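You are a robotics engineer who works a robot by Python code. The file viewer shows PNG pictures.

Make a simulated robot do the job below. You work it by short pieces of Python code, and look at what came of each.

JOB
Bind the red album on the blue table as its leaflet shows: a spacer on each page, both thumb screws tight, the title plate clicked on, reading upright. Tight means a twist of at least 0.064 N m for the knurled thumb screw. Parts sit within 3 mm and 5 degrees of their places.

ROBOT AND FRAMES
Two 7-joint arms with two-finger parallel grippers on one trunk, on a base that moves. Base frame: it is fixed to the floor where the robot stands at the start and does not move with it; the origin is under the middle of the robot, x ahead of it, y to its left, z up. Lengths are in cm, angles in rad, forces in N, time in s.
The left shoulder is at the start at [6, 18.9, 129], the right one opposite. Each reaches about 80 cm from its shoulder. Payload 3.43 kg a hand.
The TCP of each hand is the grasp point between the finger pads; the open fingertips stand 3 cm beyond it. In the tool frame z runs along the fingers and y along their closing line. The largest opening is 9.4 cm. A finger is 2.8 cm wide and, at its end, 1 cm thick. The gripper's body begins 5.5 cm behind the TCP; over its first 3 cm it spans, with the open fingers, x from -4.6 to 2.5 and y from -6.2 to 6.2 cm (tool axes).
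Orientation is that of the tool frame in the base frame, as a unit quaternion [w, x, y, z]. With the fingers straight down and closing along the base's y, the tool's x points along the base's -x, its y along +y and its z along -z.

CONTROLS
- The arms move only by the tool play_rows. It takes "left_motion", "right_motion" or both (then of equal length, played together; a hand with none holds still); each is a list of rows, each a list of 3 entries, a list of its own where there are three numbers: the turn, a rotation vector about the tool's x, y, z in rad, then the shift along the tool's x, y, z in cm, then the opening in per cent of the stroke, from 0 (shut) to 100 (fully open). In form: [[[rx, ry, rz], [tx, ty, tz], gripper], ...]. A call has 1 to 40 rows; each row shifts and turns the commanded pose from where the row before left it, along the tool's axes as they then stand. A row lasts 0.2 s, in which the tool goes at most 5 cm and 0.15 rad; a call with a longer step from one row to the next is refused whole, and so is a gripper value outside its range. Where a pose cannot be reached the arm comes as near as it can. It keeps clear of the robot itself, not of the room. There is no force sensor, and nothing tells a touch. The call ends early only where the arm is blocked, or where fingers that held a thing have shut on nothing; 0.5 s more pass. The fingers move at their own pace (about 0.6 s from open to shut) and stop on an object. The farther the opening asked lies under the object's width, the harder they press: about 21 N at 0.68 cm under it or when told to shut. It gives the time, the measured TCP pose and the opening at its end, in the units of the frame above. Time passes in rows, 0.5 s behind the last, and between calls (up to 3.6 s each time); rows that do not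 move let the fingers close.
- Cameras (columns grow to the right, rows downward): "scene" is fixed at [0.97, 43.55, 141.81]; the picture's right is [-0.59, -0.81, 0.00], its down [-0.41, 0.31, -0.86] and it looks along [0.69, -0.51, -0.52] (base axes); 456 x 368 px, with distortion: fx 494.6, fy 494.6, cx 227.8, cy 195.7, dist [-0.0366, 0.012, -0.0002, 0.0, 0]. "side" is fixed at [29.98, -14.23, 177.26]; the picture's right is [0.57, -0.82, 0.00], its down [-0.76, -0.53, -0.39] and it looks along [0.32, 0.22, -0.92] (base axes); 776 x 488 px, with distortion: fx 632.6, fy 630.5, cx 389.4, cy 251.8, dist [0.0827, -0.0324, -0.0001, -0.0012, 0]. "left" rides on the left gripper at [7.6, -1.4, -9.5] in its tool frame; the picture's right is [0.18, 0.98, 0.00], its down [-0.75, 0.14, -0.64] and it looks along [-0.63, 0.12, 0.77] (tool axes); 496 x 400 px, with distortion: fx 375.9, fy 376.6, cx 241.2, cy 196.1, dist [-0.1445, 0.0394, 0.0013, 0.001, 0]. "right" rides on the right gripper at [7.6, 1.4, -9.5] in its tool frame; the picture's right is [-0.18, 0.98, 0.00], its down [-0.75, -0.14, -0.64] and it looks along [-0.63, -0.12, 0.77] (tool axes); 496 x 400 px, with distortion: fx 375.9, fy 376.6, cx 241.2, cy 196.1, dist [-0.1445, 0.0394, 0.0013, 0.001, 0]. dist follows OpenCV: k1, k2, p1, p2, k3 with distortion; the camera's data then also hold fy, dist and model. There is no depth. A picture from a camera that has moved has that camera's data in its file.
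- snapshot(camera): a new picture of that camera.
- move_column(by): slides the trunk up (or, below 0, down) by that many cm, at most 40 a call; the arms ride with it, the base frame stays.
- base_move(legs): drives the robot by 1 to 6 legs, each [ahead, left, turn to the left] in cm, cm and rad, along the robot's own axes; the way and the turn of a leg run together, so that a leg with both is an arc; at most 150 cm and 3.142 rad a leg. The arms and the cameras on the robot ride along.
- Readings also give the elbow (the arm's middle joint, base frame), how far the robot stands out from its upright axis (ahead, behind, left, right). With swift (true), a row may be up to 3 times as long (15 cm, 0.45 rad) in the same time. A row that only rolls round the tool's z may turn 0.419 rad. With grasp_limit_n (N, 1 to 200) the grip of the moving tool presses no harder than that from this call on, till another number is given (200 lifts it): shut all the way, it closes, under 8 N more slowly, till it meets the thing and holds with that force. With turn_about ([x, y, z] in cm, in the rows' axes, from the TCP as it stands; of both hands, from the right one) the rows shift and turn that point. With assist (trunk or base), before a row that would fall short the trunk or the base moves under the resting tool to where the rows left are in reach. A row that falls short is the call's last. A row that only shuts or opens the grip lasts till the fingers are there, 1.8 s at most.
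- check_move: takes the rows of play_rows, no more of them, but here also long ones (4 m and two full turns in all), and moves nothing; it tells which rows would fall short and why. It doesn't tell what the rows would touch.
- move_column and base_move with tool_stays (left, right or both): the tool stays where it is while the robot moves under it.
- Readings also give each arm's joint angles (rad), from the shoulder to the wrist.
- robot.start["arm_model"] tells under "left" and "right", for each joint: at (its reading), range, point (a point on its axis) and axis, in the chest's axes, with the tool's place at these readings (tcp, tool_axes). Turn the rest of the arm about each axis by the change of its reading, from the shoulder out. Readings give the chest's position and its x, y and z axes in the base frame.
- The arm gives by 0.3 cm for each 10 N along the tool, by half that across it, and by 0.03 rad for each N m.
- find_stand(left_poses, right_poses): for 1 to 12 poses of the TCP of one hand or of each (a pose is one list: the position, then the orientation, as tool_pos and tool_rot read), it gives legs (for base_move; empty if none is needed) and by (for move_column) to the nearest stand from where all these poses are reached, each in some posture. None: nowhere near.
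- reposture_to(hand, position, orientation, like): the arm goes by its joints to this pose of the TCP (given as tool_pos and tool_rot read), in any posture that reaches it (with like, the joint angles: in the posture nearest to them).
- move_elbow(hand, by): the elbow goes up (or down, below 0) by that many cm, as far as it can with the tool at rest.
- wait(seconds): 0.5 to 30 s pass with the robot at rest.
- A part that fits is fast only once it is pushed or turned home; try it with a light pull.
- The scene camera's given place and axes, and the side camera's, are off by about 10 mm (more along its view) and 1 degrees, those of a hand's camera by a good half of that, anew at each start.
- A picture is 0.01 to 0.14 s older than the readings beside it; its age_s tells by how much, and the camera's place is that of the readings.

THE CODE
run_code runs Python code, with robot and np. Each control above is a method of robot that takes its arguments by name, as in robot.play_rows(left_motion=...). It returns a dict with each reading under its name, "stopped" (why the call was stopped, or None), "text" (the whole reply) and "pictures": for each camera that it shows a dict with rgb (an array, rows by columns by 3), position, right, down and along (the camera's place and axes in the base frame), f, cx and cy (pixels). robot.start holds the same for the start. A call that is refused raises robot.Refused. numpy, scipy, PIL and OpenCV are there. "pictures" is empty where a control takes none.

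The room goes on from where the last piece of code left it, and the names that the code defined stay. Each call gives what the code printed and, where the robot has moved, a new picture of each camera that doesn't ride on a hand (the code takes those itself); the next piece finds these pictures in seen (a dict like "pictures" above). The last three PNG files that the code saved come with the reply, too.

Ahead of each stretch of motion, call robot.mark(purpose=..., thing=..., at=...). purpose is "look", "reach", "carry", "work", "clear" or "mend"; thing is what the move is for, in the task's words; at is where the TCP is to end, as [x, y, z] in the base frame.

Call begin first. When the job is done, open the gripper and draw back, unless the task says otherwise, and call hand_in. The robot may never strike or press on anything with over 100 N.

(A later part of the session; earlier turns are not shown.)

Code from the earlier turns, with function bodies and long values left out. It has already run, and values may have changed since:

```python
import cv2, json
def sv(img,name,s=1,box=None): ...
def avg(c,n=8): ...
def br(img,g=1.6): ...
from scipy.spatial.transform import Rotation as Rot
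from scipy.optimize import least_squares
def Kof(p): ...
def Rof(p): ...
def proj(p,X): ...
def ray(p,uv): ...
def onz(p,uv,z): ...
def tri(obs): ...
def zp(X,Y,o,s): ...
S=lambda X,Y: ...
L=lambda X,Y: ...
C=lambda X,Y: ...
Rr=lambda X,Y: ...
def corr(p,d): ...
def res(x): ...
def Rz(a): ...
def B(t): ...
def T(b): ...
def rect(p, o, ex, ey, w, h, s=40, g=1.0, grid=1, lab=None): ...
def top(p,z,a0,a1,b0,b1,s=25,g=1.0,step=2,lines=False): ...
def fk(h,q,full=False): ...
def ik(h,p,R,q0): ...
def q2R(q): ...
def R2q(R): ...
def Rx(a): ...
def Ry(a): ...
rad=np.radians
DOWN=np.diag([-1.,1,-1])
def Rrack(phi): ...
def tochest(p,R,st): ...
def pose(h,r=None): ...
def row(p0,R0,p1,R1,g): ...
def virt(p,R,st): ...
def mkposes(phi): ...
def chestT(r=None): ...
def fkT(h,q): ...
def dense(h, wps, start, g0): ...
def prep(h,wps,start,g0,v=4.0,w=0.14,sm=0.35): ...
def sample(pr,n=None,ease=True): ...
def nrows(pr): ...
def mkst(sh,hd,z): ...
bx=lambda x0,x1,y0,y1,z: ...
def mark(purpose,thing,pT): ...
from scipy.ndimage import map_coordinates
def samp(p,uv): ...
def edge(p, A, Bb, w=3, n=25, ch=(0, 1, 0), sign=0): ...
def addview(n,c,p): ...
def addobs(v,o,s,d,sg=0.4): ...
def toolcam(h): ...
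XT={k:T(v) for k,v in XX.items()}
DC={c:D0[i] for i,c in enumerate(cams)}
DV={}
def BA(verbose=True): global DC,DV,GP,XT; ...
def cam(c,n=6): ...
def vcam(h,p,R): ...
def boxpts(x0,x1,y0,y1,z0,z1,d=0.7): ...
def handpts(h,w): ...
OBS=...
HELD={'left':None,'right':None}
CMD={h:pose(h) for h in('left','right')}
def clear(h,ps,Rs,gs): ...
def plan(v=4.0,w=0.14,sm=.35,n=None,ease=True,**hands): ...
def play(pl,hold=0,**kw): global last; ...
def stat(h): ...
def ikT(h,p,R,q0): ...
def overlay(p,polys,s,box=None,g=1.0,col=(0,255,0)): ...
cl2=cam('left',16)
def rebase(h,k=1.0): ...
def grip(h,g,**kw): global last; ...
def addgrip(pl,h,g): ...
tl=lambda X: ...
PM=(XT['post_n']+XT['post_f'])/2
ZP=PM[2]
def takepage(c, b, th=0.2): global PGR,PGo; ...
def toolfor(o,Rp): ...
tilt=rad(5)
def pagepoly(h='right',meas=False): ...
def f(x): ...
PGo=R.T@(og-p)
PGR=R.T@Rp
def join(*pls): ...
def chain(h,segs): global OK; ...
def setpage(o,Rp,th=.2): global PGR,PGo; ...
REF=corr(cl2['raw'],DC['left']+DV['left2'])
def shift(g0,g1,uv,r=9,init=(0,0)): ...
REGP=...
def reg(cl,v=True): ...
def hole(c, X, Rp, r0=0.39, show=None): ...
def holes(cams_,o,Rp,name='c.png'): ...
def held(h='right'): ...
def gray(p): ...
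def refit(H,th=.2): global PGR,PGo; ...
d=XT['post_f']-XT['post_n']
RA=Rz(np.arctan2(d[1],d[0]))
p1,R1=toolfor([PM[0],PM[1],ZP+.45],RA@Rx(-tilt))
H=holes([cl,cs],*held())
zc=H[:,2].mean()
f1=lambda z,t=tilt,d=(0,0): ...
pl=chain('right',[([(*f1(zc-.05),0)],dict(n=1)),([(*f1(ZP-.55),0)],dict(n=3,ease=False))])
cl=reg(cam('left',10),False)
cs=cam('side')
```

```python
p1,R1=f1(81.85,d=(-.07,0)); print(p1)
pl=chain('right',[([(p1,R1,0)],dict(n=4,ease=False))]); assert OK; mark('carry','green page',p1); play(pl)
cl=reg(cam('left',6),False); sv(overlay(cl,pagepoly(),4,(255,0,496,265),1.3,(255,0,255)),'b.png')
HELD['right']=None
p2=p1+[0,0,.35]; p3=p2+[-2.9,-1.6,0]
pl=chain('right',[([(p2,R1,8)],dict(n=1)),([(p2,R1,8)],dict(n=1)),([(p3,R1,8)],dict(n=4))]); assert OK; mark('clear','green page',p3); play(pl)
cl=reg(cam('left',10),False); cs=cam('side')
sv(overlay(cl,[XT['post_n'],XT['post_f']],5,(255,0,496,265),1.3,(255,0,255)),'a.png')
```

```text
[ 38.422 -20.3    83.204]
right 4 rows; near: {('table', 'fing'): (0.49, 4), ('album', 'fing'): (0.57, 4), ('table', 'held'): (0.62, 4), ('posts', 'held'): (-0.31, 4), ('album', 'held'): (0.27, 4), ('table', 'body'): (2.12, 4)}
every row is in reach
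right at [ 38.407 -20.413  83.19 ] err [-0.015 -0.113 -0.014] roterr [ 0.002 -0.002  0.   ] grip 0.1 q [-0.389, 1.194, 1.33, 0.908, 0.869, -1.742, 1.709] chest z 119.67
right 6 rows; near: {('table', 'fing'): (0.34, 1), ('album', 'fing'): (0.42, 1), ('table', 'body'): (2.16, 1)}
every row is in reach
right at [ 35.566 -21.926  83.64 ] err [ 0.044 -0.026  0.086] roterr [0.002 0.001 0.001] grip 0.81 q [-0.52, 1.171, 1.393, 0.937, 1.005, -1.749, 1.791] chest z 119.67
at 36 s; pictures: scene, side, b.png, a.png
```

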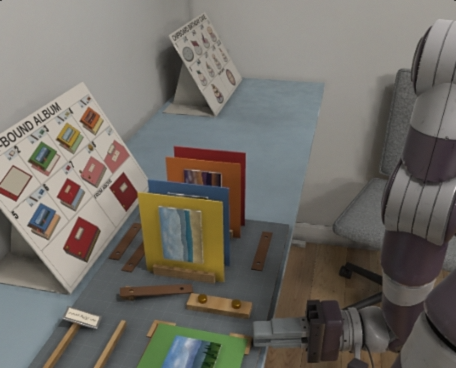

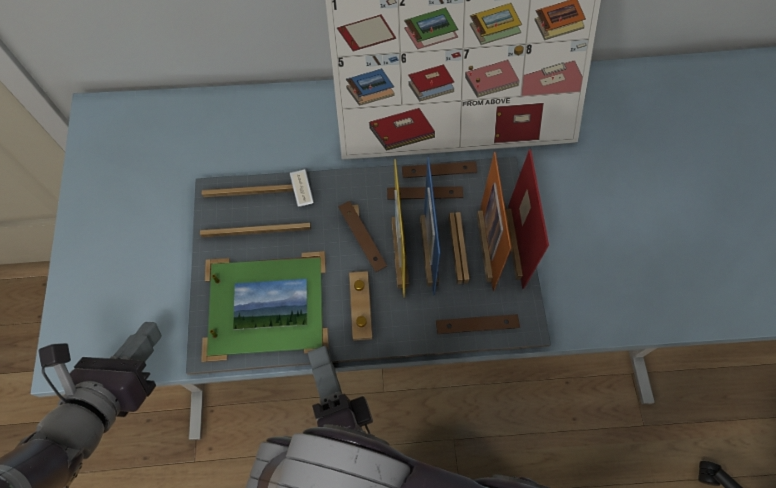

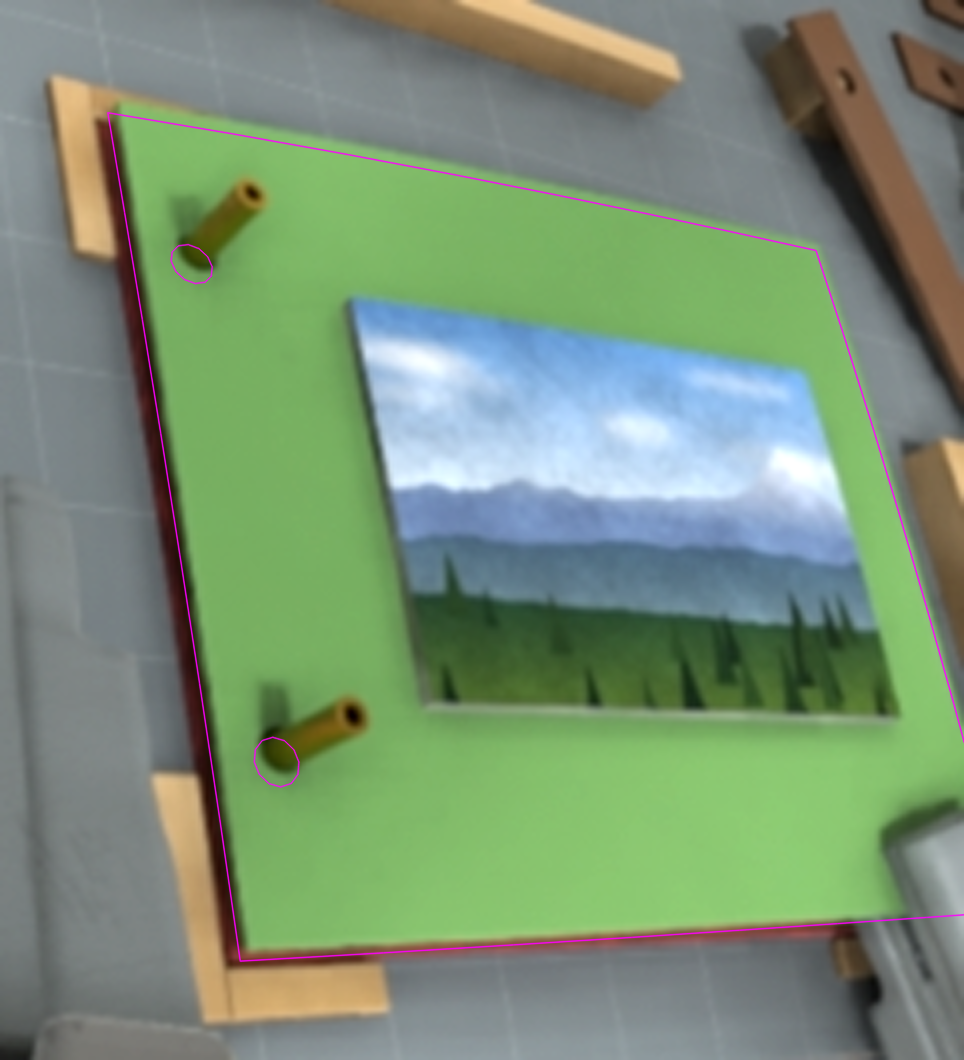

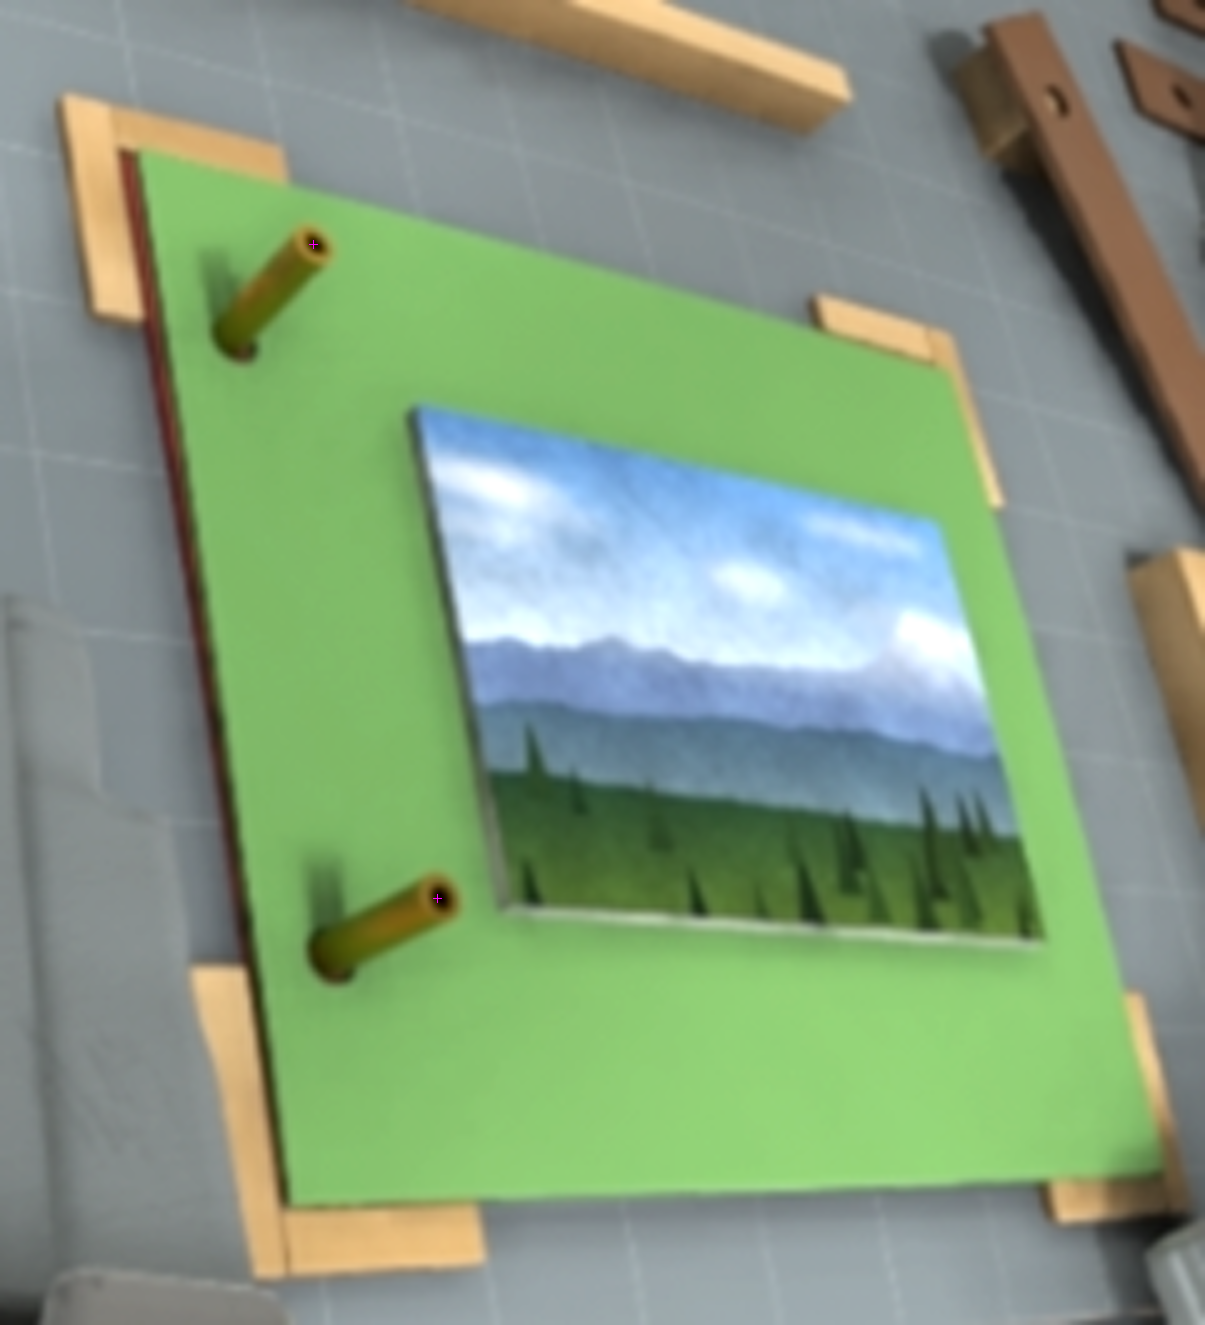

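```python
def post(c,X):
    g=np.arange(-.2,.201,.01); an=np.linspace(0,2*np.pi,16,endpoint=False); ring=np.c_[np.cos(an),np.sin(an),0*an]
    G=np.stack(np.meshgrid(g,g),-1).reshape(-1,2); C_=np.array(X)+np.c_[G,0*G[:,0]]
    im=cv2.resize(c['fl'][...,0],None,fx=4,fy=4,interpolation=cv2.INTER_CUBIC)
    def sm(r):
        uv=(proj(c,B((C_[:,None]+r*ring).reshape(-1,3)))+.5)*4-.5; return map_coordinates(im,[uv[:,1],uv[:,0]],order=1).reshape(len(C_),-1)
    o=sm(.21); sc=o.mean(1)-.3*o.std(1)-sm(.07).mean(1); return C_[sc.argmax()]
def posts(cs_):
    global PM,RA
    for k in('post_n','post_f'):
        Y=[post(c,XT[k]) for c in cs_]; print(k,XT[k],Y); XT[k]=np.average(Y,0,[2]+[1]*(len(Y)-1))
    PM=(XT['post_n']+XT['post_f'])/2; d=XT['post_f']-XT['post_n']; RA=Rz(np.arctan2(d[1],d[0]))
posts([cl,cs])
OBS['album']=(39.7,55,-21.7,-4,80,81.6); OBS['photo']=(43.4,51.3,-19.3,-7.5,80,81.9)
def handgap(pr,Rr,w=2.3):
    A=np.vstack(list(handpts('right',w).values()))@Rr.T+pr; pl_,Rl=pose('left'); Bq=np.vstack(list(handpts('left',0).values()))@Rl.T+pl_
    from scipy.spatial import cKDTree
    return cKDTree(A).query(Bq)[0].min()
for R_ in (DOWN,Rz(np.pi)@DOWN): print([handgap(np.array([47.3+.75*R_[0,0],-5.3,z]),R_) for z in(84.6,88)])
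RS=Rz(-np.pi/2)@DOWN; print(RS)
hv=np.array([41.0,-45.2,86.6])
p0,R0=CMD['right']
Ps,Rs,Gs=dense('right',[([39.5,-42,93],RS,45,'j')],(p0+[1.5,0,5],R0),8); print(Ps[::5])
pl=chain('right',[([(p0+[1.5,-1,6],R0,15),([42,-30,93],Rs[20].as_matrix(),30,'o'),([39.5,-42,92],RS,45,'o'),(hv,RS,45)],dict(sm=.6))]); print(pl['right'][1])
```

```text
post_n [42.842 -5.25  83.72 ] [array([42.852, -5.31 , 83.72 ]), array([42.852, -5.28 , 83.72 ])]
post_f [51.85  -5.273 83.722] [array([51.86 , -5.313, 83.722]), array([51.88 , -5.323, 83.722])]
[np.float64(1.85406822235819), np.float64(2.7670431758998313)]
[np.float64(3.2388576040170816), np.float64(5.211022397863483)]
[[-0.  1.  0.]
 [ 1.  0.  0.]
 [ 0.  0. -1.]]
[[ 37.022 -21.9    88.554]
 [ 40.548 -21.511  85.849]
 [ 43.499 -21.891  84.092]
 [ 45.742 -23.163  83.389]
 [ 47.092 -25.409  83.73 ]
 [ 47.323 -28.619  85.015]
 [ 46.222 -32.657  87.092]
 [ 43.631 -37.248  89.8  ]
 [ 39.5   -42.     93.   ]]
right 16 rows; near: {('table', 'fing'): (1.54, 1), ('album', 'fing'): (1.68, 1), ('y', 'fing'): (1.41, 10), ('b', 'body'): (1.52, 14), ('o', 'body'): (1.08, 16), ('y', 'cam'): (2.1, 16), ('b', 'cam'): (2.11, 16), ('o', 'wrist'): (2.25, 16)}
every row is in reach
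[[ 35.522 -21.9    83.554]
 [ 35.979 -22.208  85.361]
 [ 37.013 -23.037  88.892]
 [ 37.86  -24.098  90.118]
 [ 38.547 -25.075  90.61 ]
 [ 39.264 -26.098  91.106]
 [ 40.018 -27.173  91.628]
 [ 40.808 -28.307  92.175]
 [ 41.515 -29.576  92.677]
 [ 41.66  -31.289  92.848]
 [ 41.289 -33.405  92.715]
 [ 40.826 -35.634  92.53 ]
 [ 40.353 -37.909  92.339]
 [ 39.908 -40.275  92.028]
 [ 40.085 -43.027  90.021]
 [ 40.695 -44.538  87.704]
 [ 41.    -45.2    86.6  ]]
at 36 s; pictures: scene, side
```

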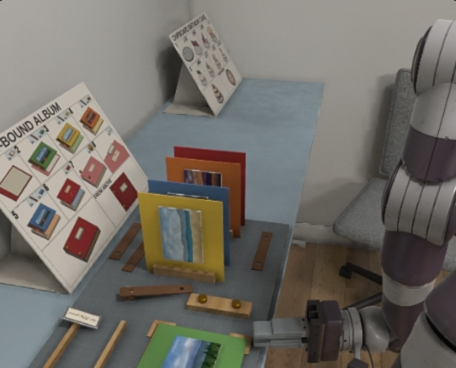

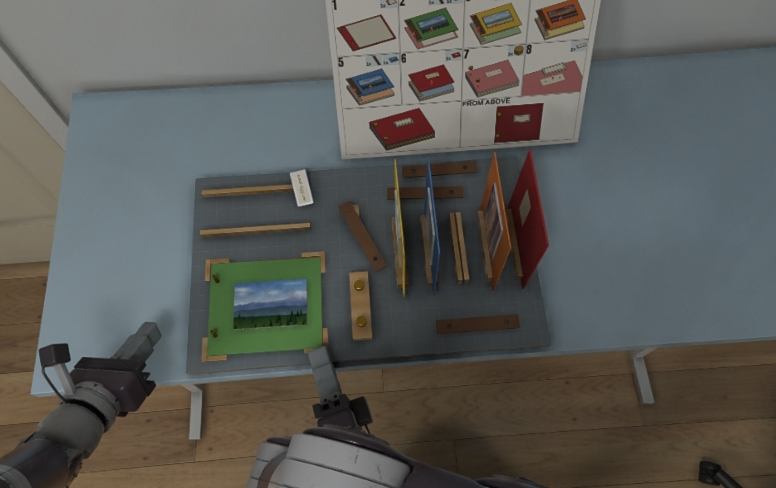

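```python
pl=chain('right',[([(p0+[1.5,-1,6],R0,15),([41,-30,92],Rs[20].as_matrix(),30,'o'),([39,-42,91.5],RS,45,'o'),(hv,RS,45)],dict(sm=.6))]); assert OK
mark('reach','spacer',[41.3,-45.2,84.1]); play(pl)
cr=cam('right',10); cs=cam('side')
sv(overlay(cr,[XT['sp2_a'],XT['sp2_b'],XT['b_bn'],XT['o_bn'],XT['r_bn']],3,None,1.3,(255,0,255)),'a.png')
```

```text
right 16 rows; near: {('table', 'fing'): (1.54, 1), ('album', 'fing'): (1.68, 1), ('y', 'fing'): (2.27, 10), ('b', 'body'): (1.82, 14), ('o', 'body'): (1.08, 16), ('y', 'cam'): (2.1, 16), ('b', 'cam'): (2.11, 16), ('o', 'wrist'): (2.25, 16)}
every row is in reach
right at [ 41.04  -45.157  86.58 ] err [ 0.04   0.043 -0.02 ] roterr [ 0.004 -0.005  0.001] grip 4.33 q [0.874, 0.475, 0.925, 1.618, 0.049, 0.115, 1.356] chest z 120.18
at 41 s; pictures: scene, side, a.png
```

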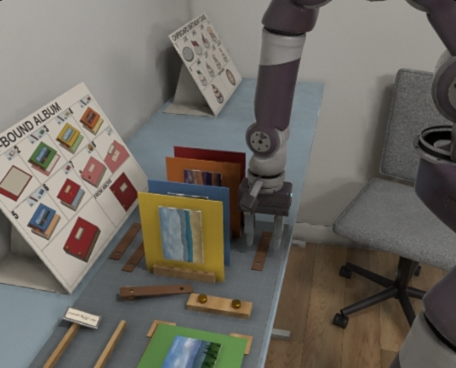

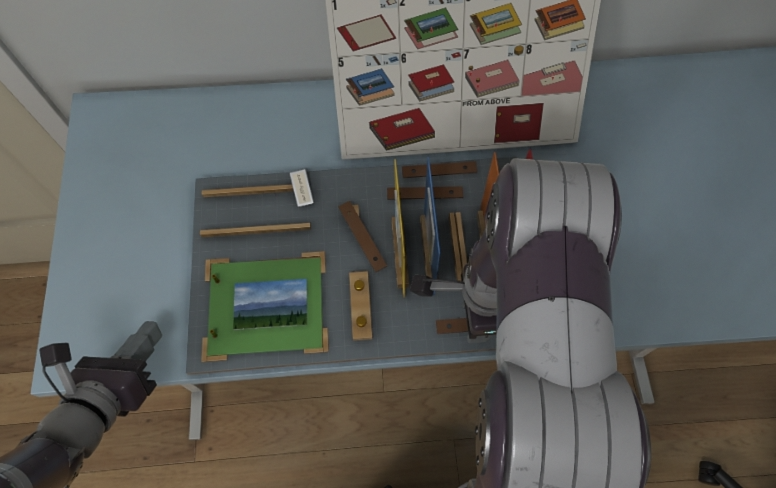

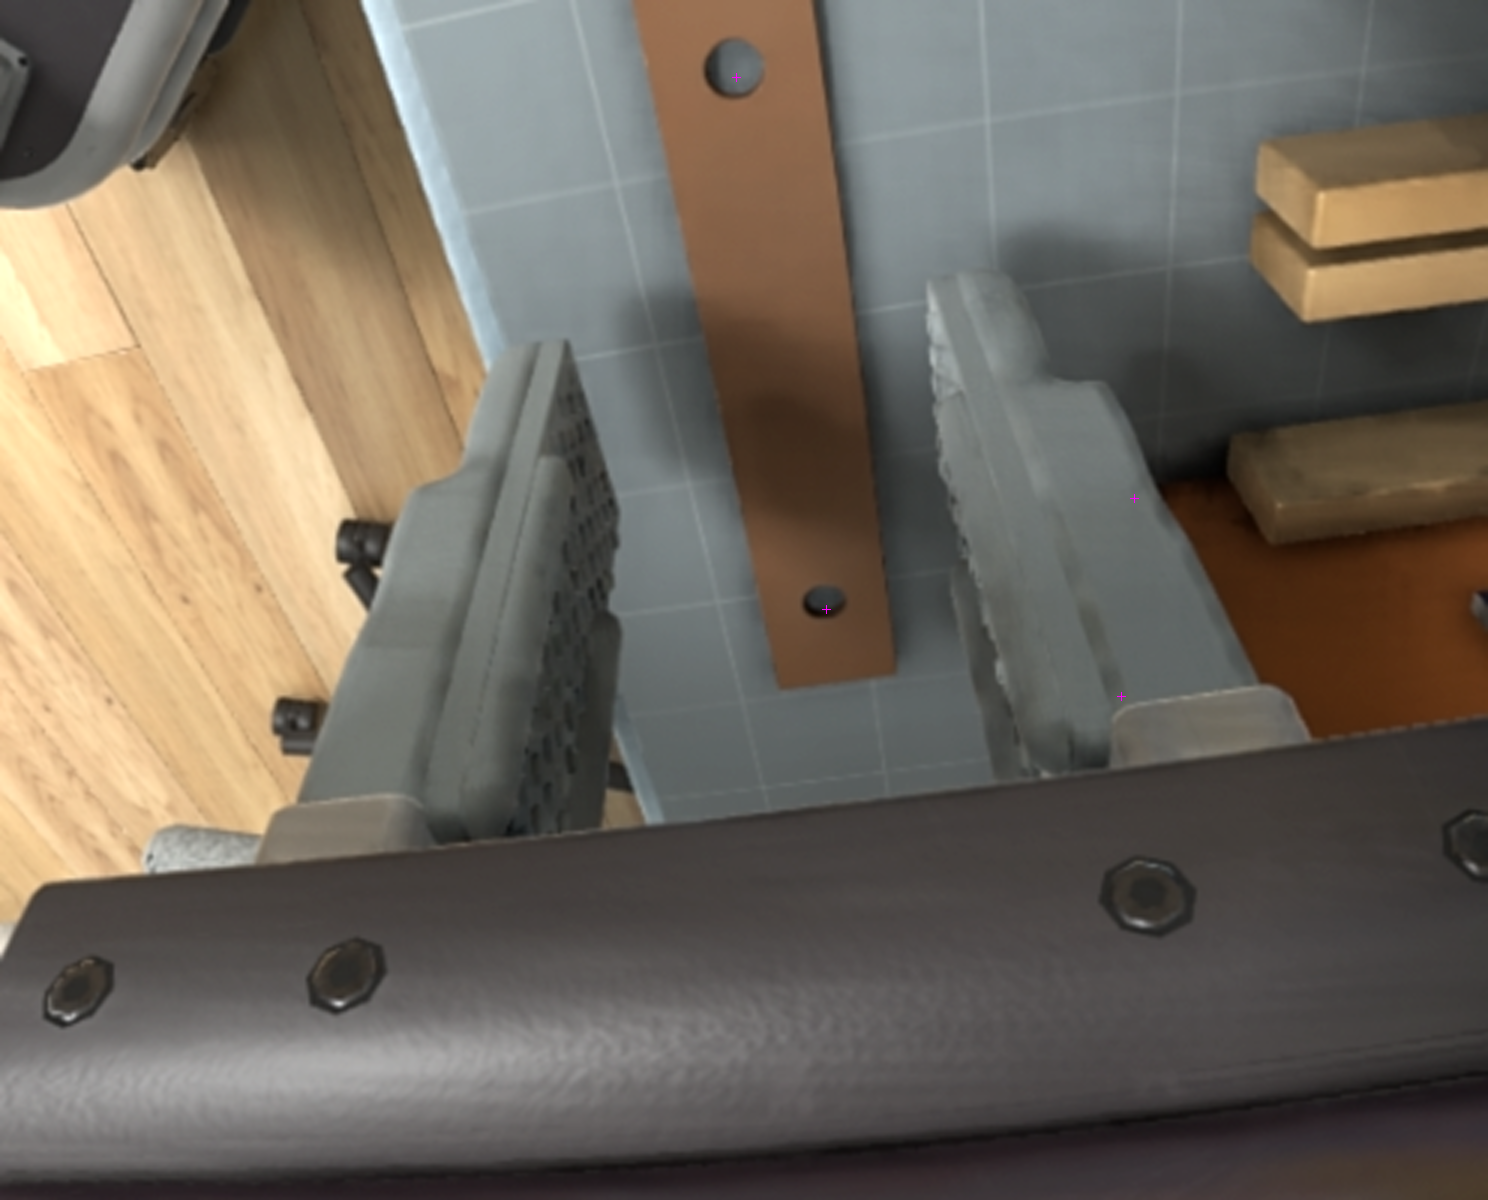

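```python
def hcam(n=10,h='right'):
    # hand picture, placed by the commanded pose (the readings are noisy)
    c=cam(h,n); v=vcam(h,*CMD[h]); q=dict(c)
    for k in('position','right','down','along'): q[k]=v[k]
    q['meas']=c; return q
def spholes(c,A_,B_,dz=0,name='c.png'):
    show=[]; u=[hole(c,X,np.eye(3),.35,show) for X in(A_,B_)]; sv(np.hstack(show),name)
    z=least_squares(lambda z:np.linalg.norm(onz(c,u[0][0],z[0])-onz(c,u[1][0],z[0]+dz))-9.0,[A_[2]]).x[0]
    H=np.array([T(onz(c,u[0][0],z)),T(onz(c,u[1][0],z+dz))]); print(H,u); return H
cr=hcam(); H=spholes(cr,XT['sp2_a'],XT['sp2_b']); Hm=spholes(cr['meas'],XT['sp2_a'],XT['sp2_b'])
for uv in [(1318,248),(1310,264),(1488,230),(1488,246),(1324,192),(1310,320)]: print(T(onz(cr,zp(*uv,(0,0),3),83.15)))
```

```text
[[ 41.288 -41.526  81.504]
 [ 41.233 -50.525  81.504]] [(array([244.147,  22.631]), np.float64(0.37967469941613313)), (array([274.218, 200.265]), np.float64(0.37084025379235647))]
[[ 41.327 -41.457  81.395]
 [ 41.293 -50.457  81.395]] [(array([244.138,  22.658]), np.float64(0.377637546385854)), (array([274.206, 200.274]), np.float64(0.368787422076965))]
[ 48.248 -44.388  83.15 ]
[ 48.168 -44.597  83.15 ]
[ 50.501 -44.443  83.15 ]
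[ 50.549 -44.669  83.15 ]
[ 48.238 -43.643  83.15 ]
[ 48.266 -45.412  83.15 ]
at 41 s; pictures: c.png
```

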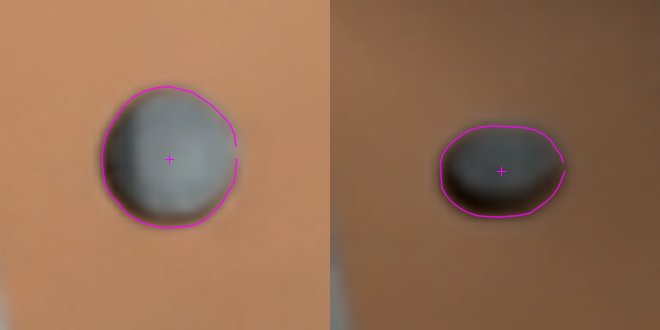

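```python
def spframe(H):
    x=H[0]-H[1]; x/=np.linalg.norm(x); z=np.array([0,0,-1.]); z-=x*(x@z); z/=np.linalg.norm(z); return np.c_[x,np.cross(z,x),z]
Rg=spframe(H); pg=np.array([41.28,-45.2,84.13])
pl=chain('right',[([(pg,Rg,36)],dict(n=3))]); assert OK; play(addgrip(pl,'right',0))
cr=hcam(); sv(overlay(cr,[],2.5,None,1.3),'a.png')
HELD['right']=boxpts(-7.4,5.8,-1.15,1.15,2.65,2.95)
mark('carry','spacer',[PM[0],PM[1],84.7])
pl=chain('right',[([(pg+[-.4,0,3],Rg,0)],dict(n=3))]); assert OK; play(pl)
cr=hcam(); sv(overlay(cr,[],2.5,None,1.3),'b.png')
p,R=CMD['right']; Hs=spholes(cr,p+R@[3.7,0,2.65],p+R@[-5.3,0,2.65]); print((Hs-p)@R)
```

```text
right 3 rows; near: {('table', 'fing'): (0.08, 3), ('o', 'body'): (0.98, 3), ('y', 'cam'): (1.75, 3), ('b', 'cam'): (1.79, 3), ('o', 'wrist'): (2.06, 3)}
every row is in reach
right at [ 41.303 -45.152  84.2  ] err [0.023 0.048 0.07 ] roterr [-0.002 -0.001 -0.   ] grip 2.1 q [0.871, 0.567, 0.923, 1.555, 0.007, 0.094, 1.41] chest z 120.18
right 3 rows; near: {('table', 'fing'): (0.49, 1), ('o', 'body'): (0.99, 1), ('y', 'cam'): (1.81, 1), ('b', 'cam'): (1.84, 1), ('o', 'wrist'): (2.09, 1), ('table', 'held'): (0.54, 1)}
every row is in reach
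right at [ 40.79  -45.146  86.94 ] err [-0.09   0.054 -0.19 ] roterr [ 0.003 -0.001 -0.002] grip 2.12 q [0.874, 0.466, 0.915, 1.635, 0.023, 0.126, 1.391] chest z 120.17
[[ 40.857 -41.51   84.372]
 [ 40.845 -50.51   84.372]] [(array([234.265,  43.118]), np.float64(0.3713406085347734)), (array([272.38, 233.2 ]), np.float64(0.3669747818529662))]
[[ 3.69  -0.045  2.758]
 [-5.31  -0.002  2.758]]
at 43 s; pictures: scene, side, a.png, b.png, c.png
```

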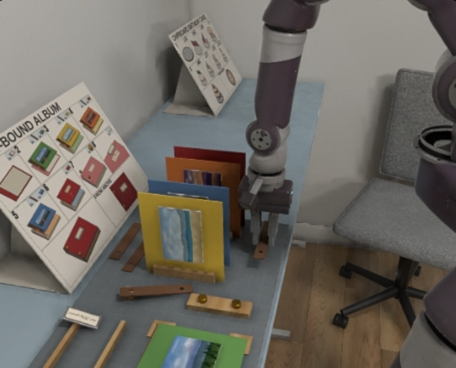

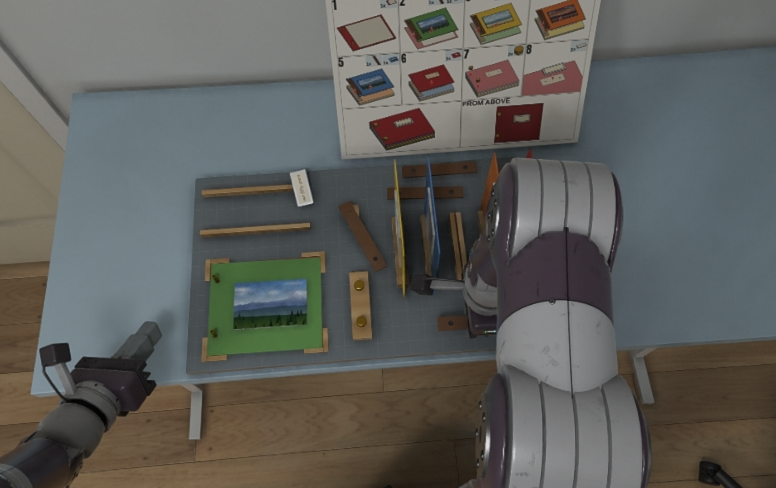

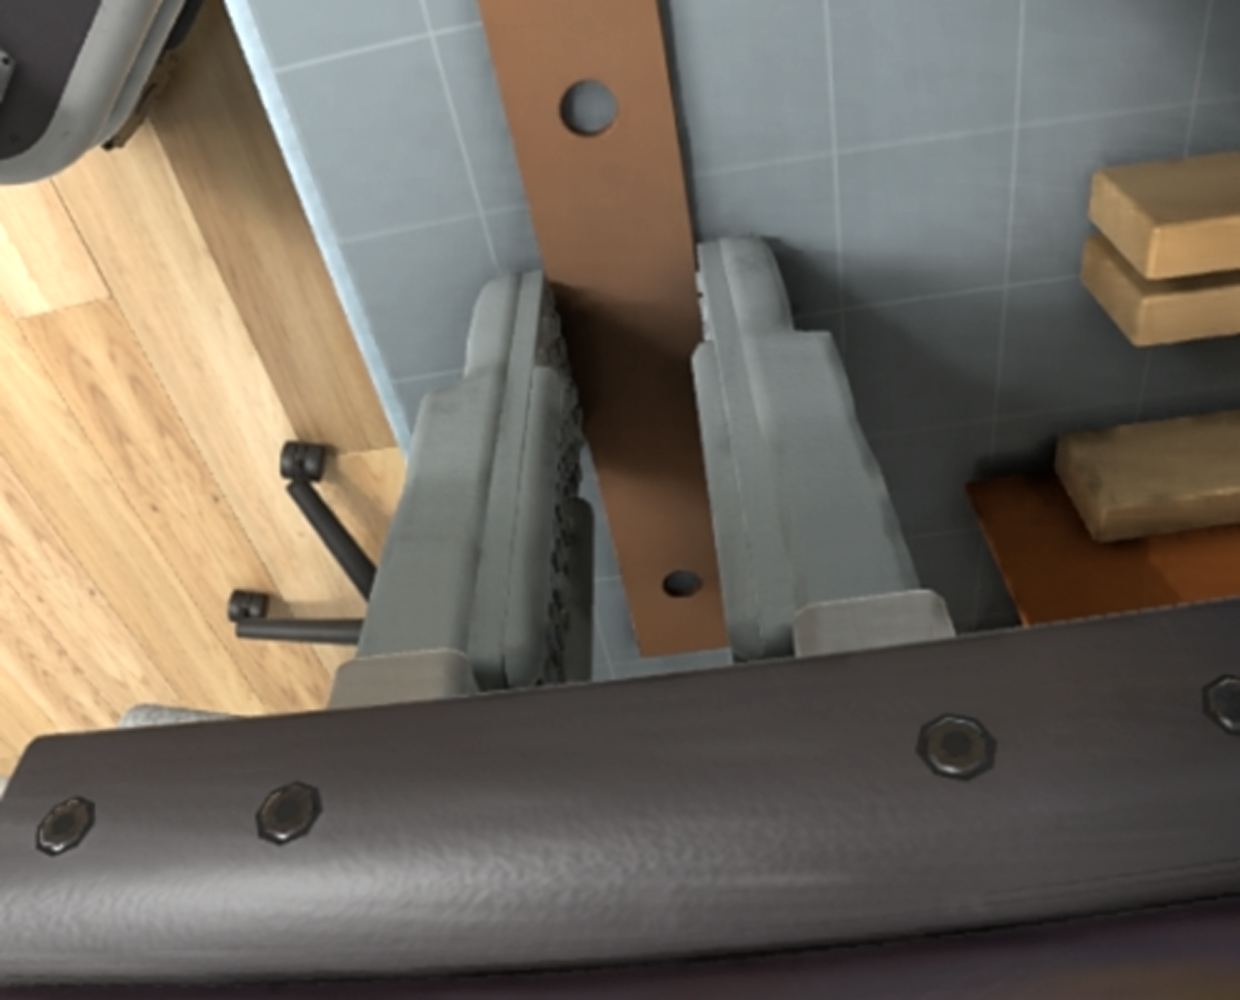

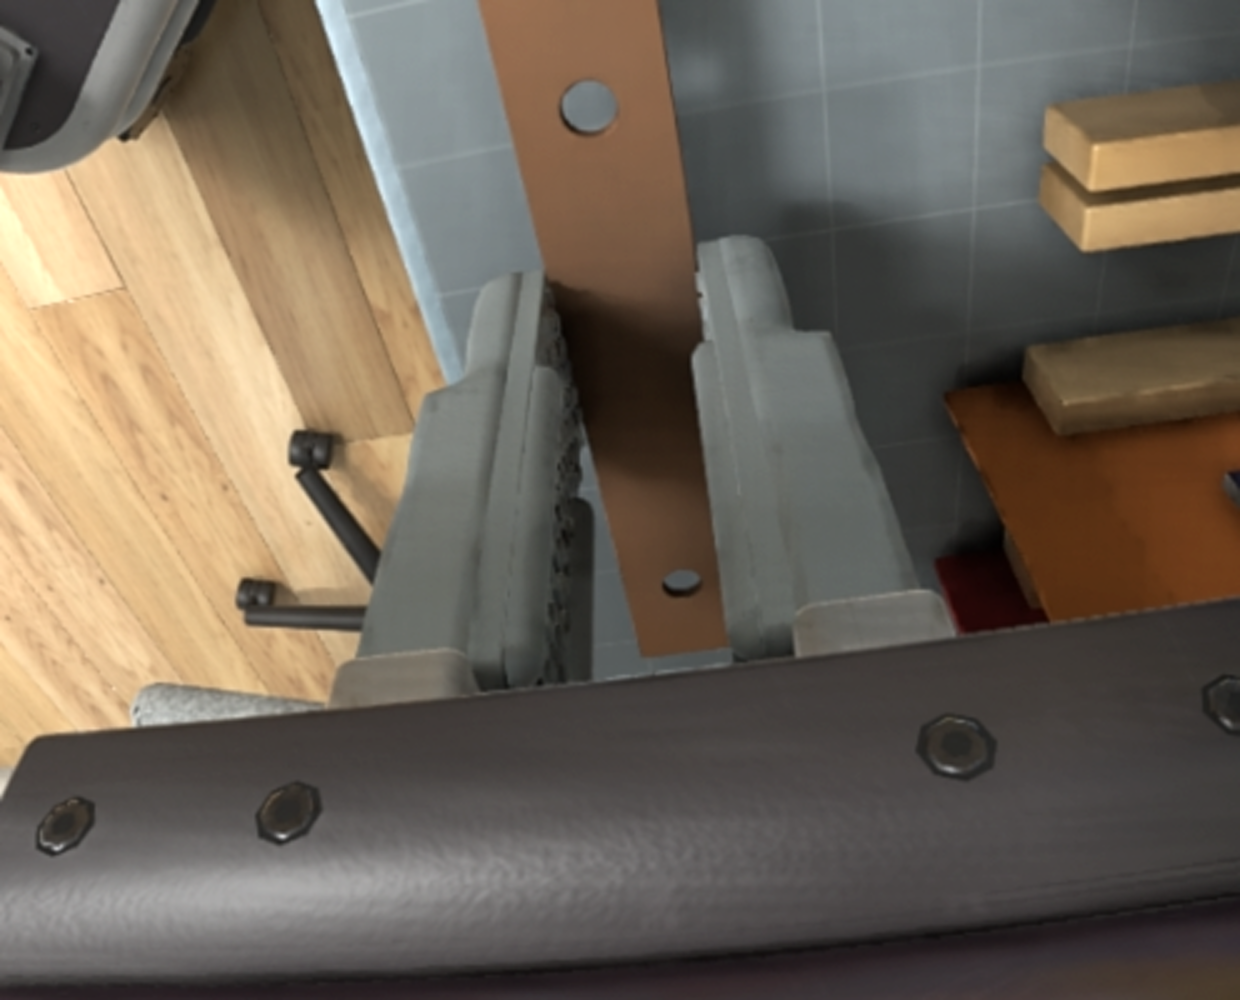

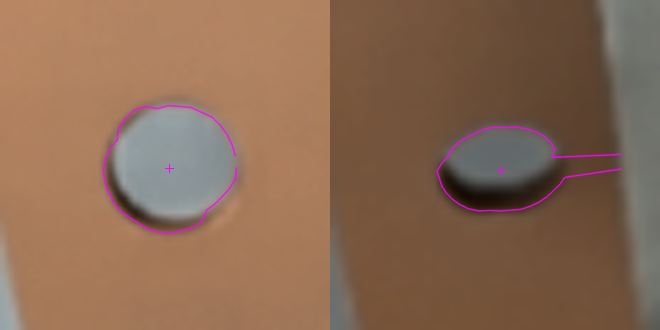

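```python
def setsp(Hs):
    global PGo,PGR
    p,R=CMD['right']; Ht=(Hs-p)@R; PGo=Ht.mean(0); x=Ht[1]-Ht[0]; x/=np.linalg.norm(x); z=np.array([0,0,-1.]); z-=x*(x@z); z/=np.linalg.norm(z); PGR=np.c_[x,np.cross(z,x),z]
    HELD['right']=boxpts(-6.5,6.5,-1.1,1.1,-.25,0)@PGR.T+PGo
setsp(Hs)
ph,Rh=f1(ZP+.75,0); print(ph)
pl=chain('right',[([([39,-40,89],Rg,0),([40.5,-27,89.5],Rz(rad(25))@Rg,0),(ph+[0,-.5,1.7],Rh,0),(ph,Rh,0)],dict(sm=.4))]); assert OK; play(pl)
cr=hcam(); cl=reg(cam('left',10))
sv(overlay(cr,[XT['post_n'],XT['post_f']],2.5,None,1.3,(255,0,255)),'b.png'); sv(overlay(cl,[XT['post_n'],XT['post_f']],4,(255,0,496,265),1.3,(255,0,255)),'a.png')
H=holes([cl,cr],*held())
```

```text
[46.549 -5.279 87.229]
right 15 rows; near: {('b', 'body'): (1.63, 1), ('o', 'body'): (2.0, 1), ('y', 'cam'): (2.47, 1), ('y', 'body'): (1.27, 4), ('y', 'held'): (2.11, 6), ('posts', 'fing'): (0.82, 15), ('posts', 'held'): (0.47, 15), ('photo', 'fing'): (2.33, 15)}
every row is in reach
right at [46.635 -5.166 87.28 ] err [0.086 0.113 0.051] roterr [ 0.001  0.002 -0.005] grip 2.12 q [-0.068, 1.018, 0.468, 0.948, 0.002, 0.705, 0.787] chest z 119.95
[([0.10999999940395355, -0.3499999940395355], 1.0), ([0.17000000178813934, 0.8399999737739563], 0.996), ([0.5299999713897705, -0.6299999952316284], 0.999), ([-0.15000000596046448, -0.6800000071525574], 0.999), ([0.27000001072883606, -0.5799999833106995], 0.999), ([-0.029999999329447746, -0.4099999964237213], 0.998), (None, 0)]
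hole [42.939 -5.272 84.33 ] vs post [0.088 0.028 0.61 ] [array([0.1, 1. ]), array([0.5, 1.7])] [np.float64(0.364), np.float64(0.351)]
hole [52.069 -5.334 84.297] vs post [ 0.202 -0.018  0.575] [array([-0.1,  0.3]), array([0. , 0.4])] [np.float64(0.368), np.float64(0.376)]
dist 9.130320000017495
at 47 s; pictures: scene, side, b.png, a.png, c.png
```

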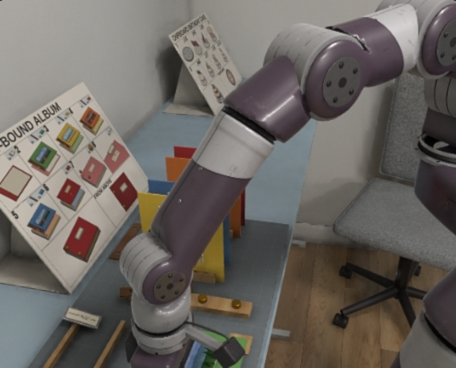

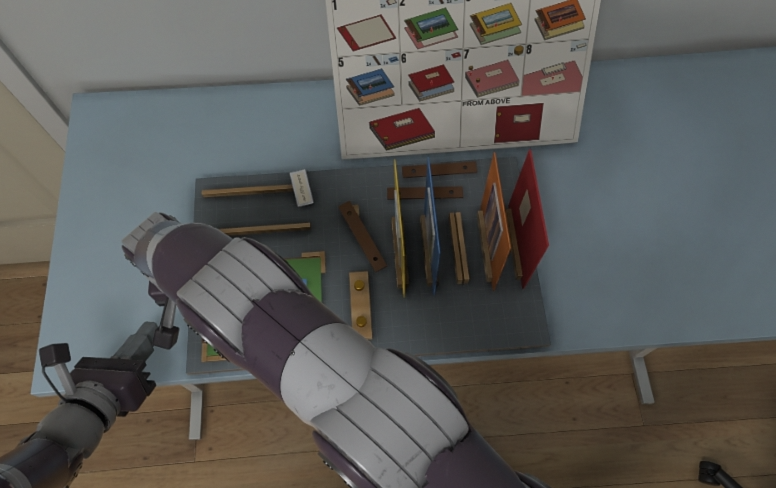

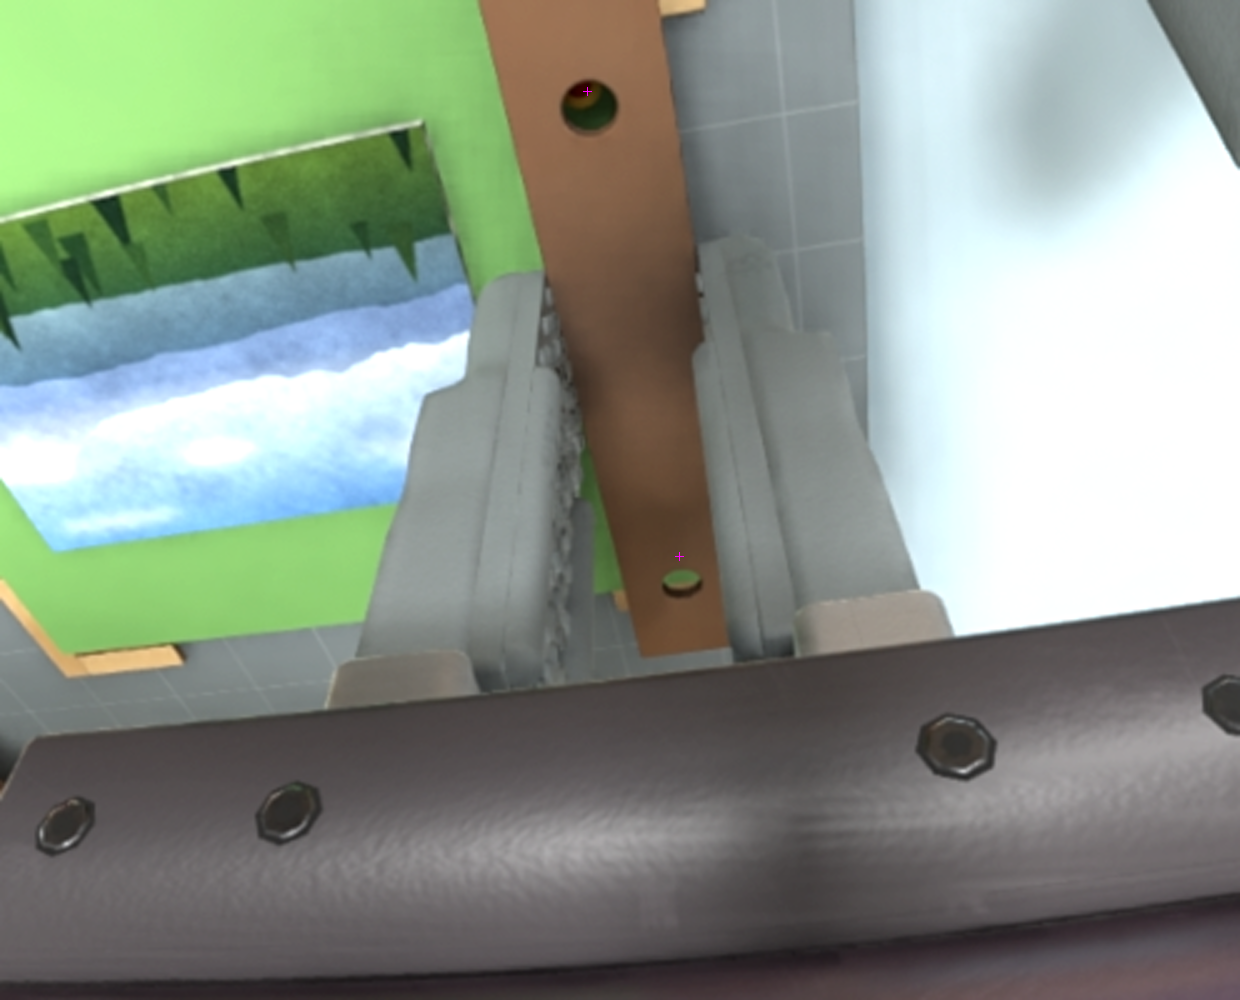

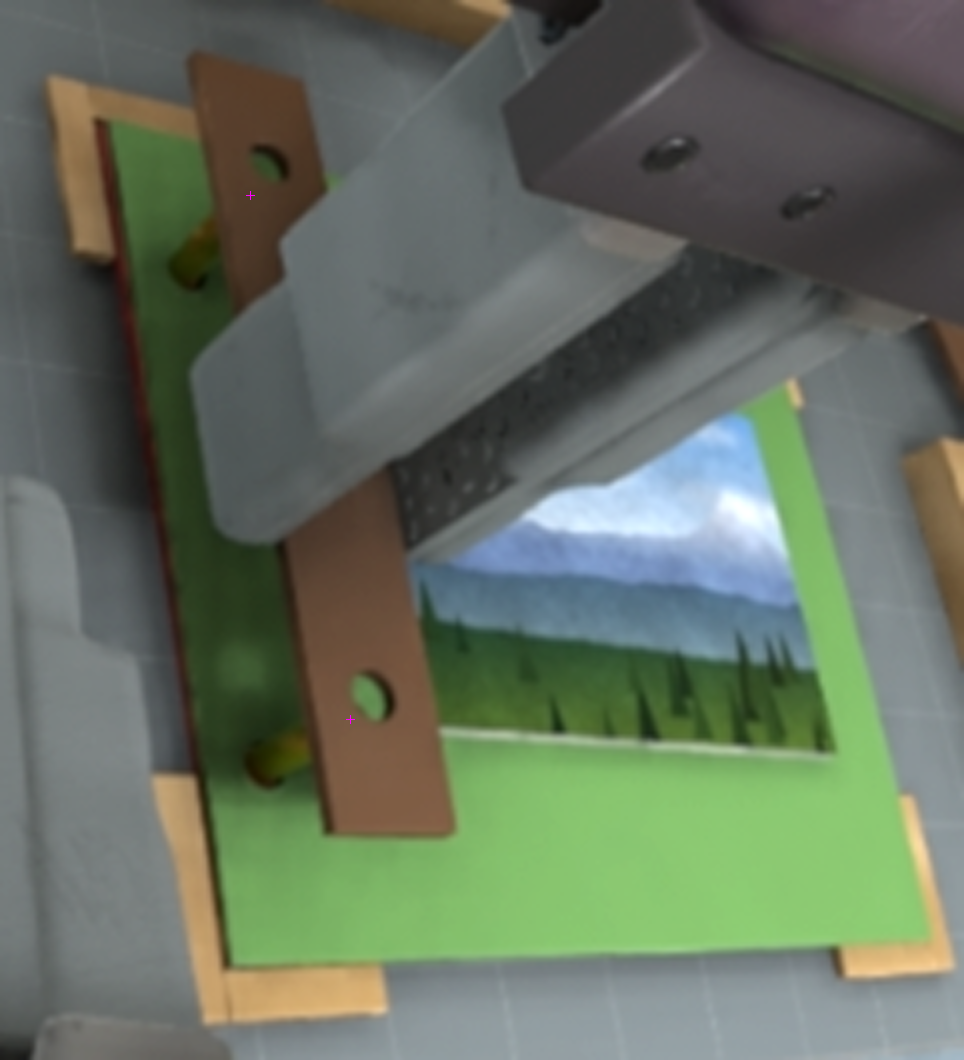

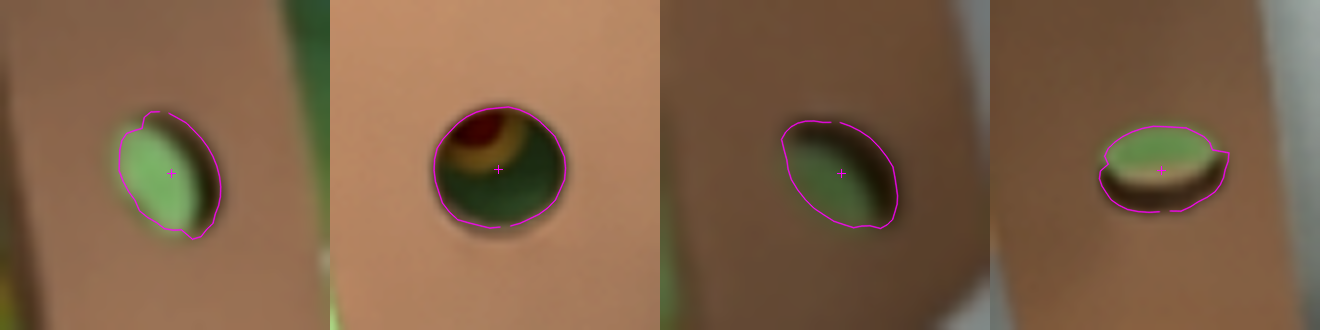

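```python
def solvehand(cl,cr,robs,hx=(-4.5,4.5),uvl=None):
    p,R=CMD['right']; o,Rp=held()
    uvl=uvl or [hole(cl,o+Rp[:,0]*x,Rp)[0] for x in hx]
    pm,Rm=pose('right'); d0=.4*np.r_[pm-p,Rot.from_matrix(Rm@R.T).as_rotvec()]
    def g(d): return p+d[:3],Rot.from_rotvec(d[3:]).as_matrix()@R
    def f(d):
        p2,R2=g(d); v=vcam('right',p2,R2); r=[(d-d0)/[.12,.12,.12,.004,.004,.004]]
        for x,uv in zip(hx,uvl): r.append((proj(cl,B(p2+R2@(PGo+PGR[:,0]*x)))[0]-uv)/.4)
        for X,uv,sg in robs: r.append((proj(v,B(X))[0]-uv)/sg)
        return np.concatenate(r)
    s=least_squares(f,d0); p2,R2=g(s.x); H=np.array([p2+R2@(PGo+PGR[:,0]*x) for x in(-4.5,4.5)])
    print(s.x,s.fun.round(1)); print(H-[XT['post_n'],XT['post_f']]); return H
o,Rp=held(); un=hole(cr,o-Rp[:,0]*4.5,Rp)[0]
H=solvehand(cl,cr,[(XT['post_n'],un+[-3.2,-7.8],.6),(XT['jig_fr'],zp(65,677,(0,0),2.5),1.5),(XT['jig_fr2'],zp(184,663,(0,0),2.5),1.5)])
```

```text
[ 0.101  0.078 -0.055  0.001 -0.001 -0.   ] [ 0.6  0.3 -0.6  0.2 -0.4  0.5  0.4  0.3 -0.   0.5 -0.6 -0.5  0.7 -0.2 -0.2  0. ]
[[0.111 0.081 0.693]
 [0.095 0.081 0.697]]
at 47 s; pictures: none, as the robot has not moved
```

```python
refit(H)
pl=chain('right',[([(*f1(ZP+.5,0,(.015,.01)),0)],dict(n=1)),([(*f1(ZP-.2,0,(.015,.01)),0)],dict(n=3,ease=False))]); assert OK; play(pl)
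cr=hcam(); cl=reg(cam('left',10),False)
sv(np.hstack([overlay(cr,[],4,(170,0,340,265),1.3),overlay(cl,[XT['post_n'],XT['post_f']],4,(255,0,420,265),1.3,(255,0,255))]),'a.png')
```

```text
right 4 rows; near: {('posts', 'fing'): (0.6, 2), ('photo', 'fing'): (1.44, 4), ('posts', 'held'): (-0.23, 4), ('photo', 'held'): (1.75, 4), ('album', 'fing'): (1.73, 4), ('album', 'held'): (1.72, 4), ('table', 'fing'): (2.28, 4), ('table', 'held'): (2.27, 4)}
every row is in reach
right at [46.565 -5.315 86.76 ] err [0.102 0.035 0.426] roterr [ 0.007  0.001 -0.002] grip 2.12 q [-0.066, 1.031, 0.469, 0.941, 0.007, 0.696, 0.778] chest z 119.98
at 48 s; pictures: scene, side, a.png
```

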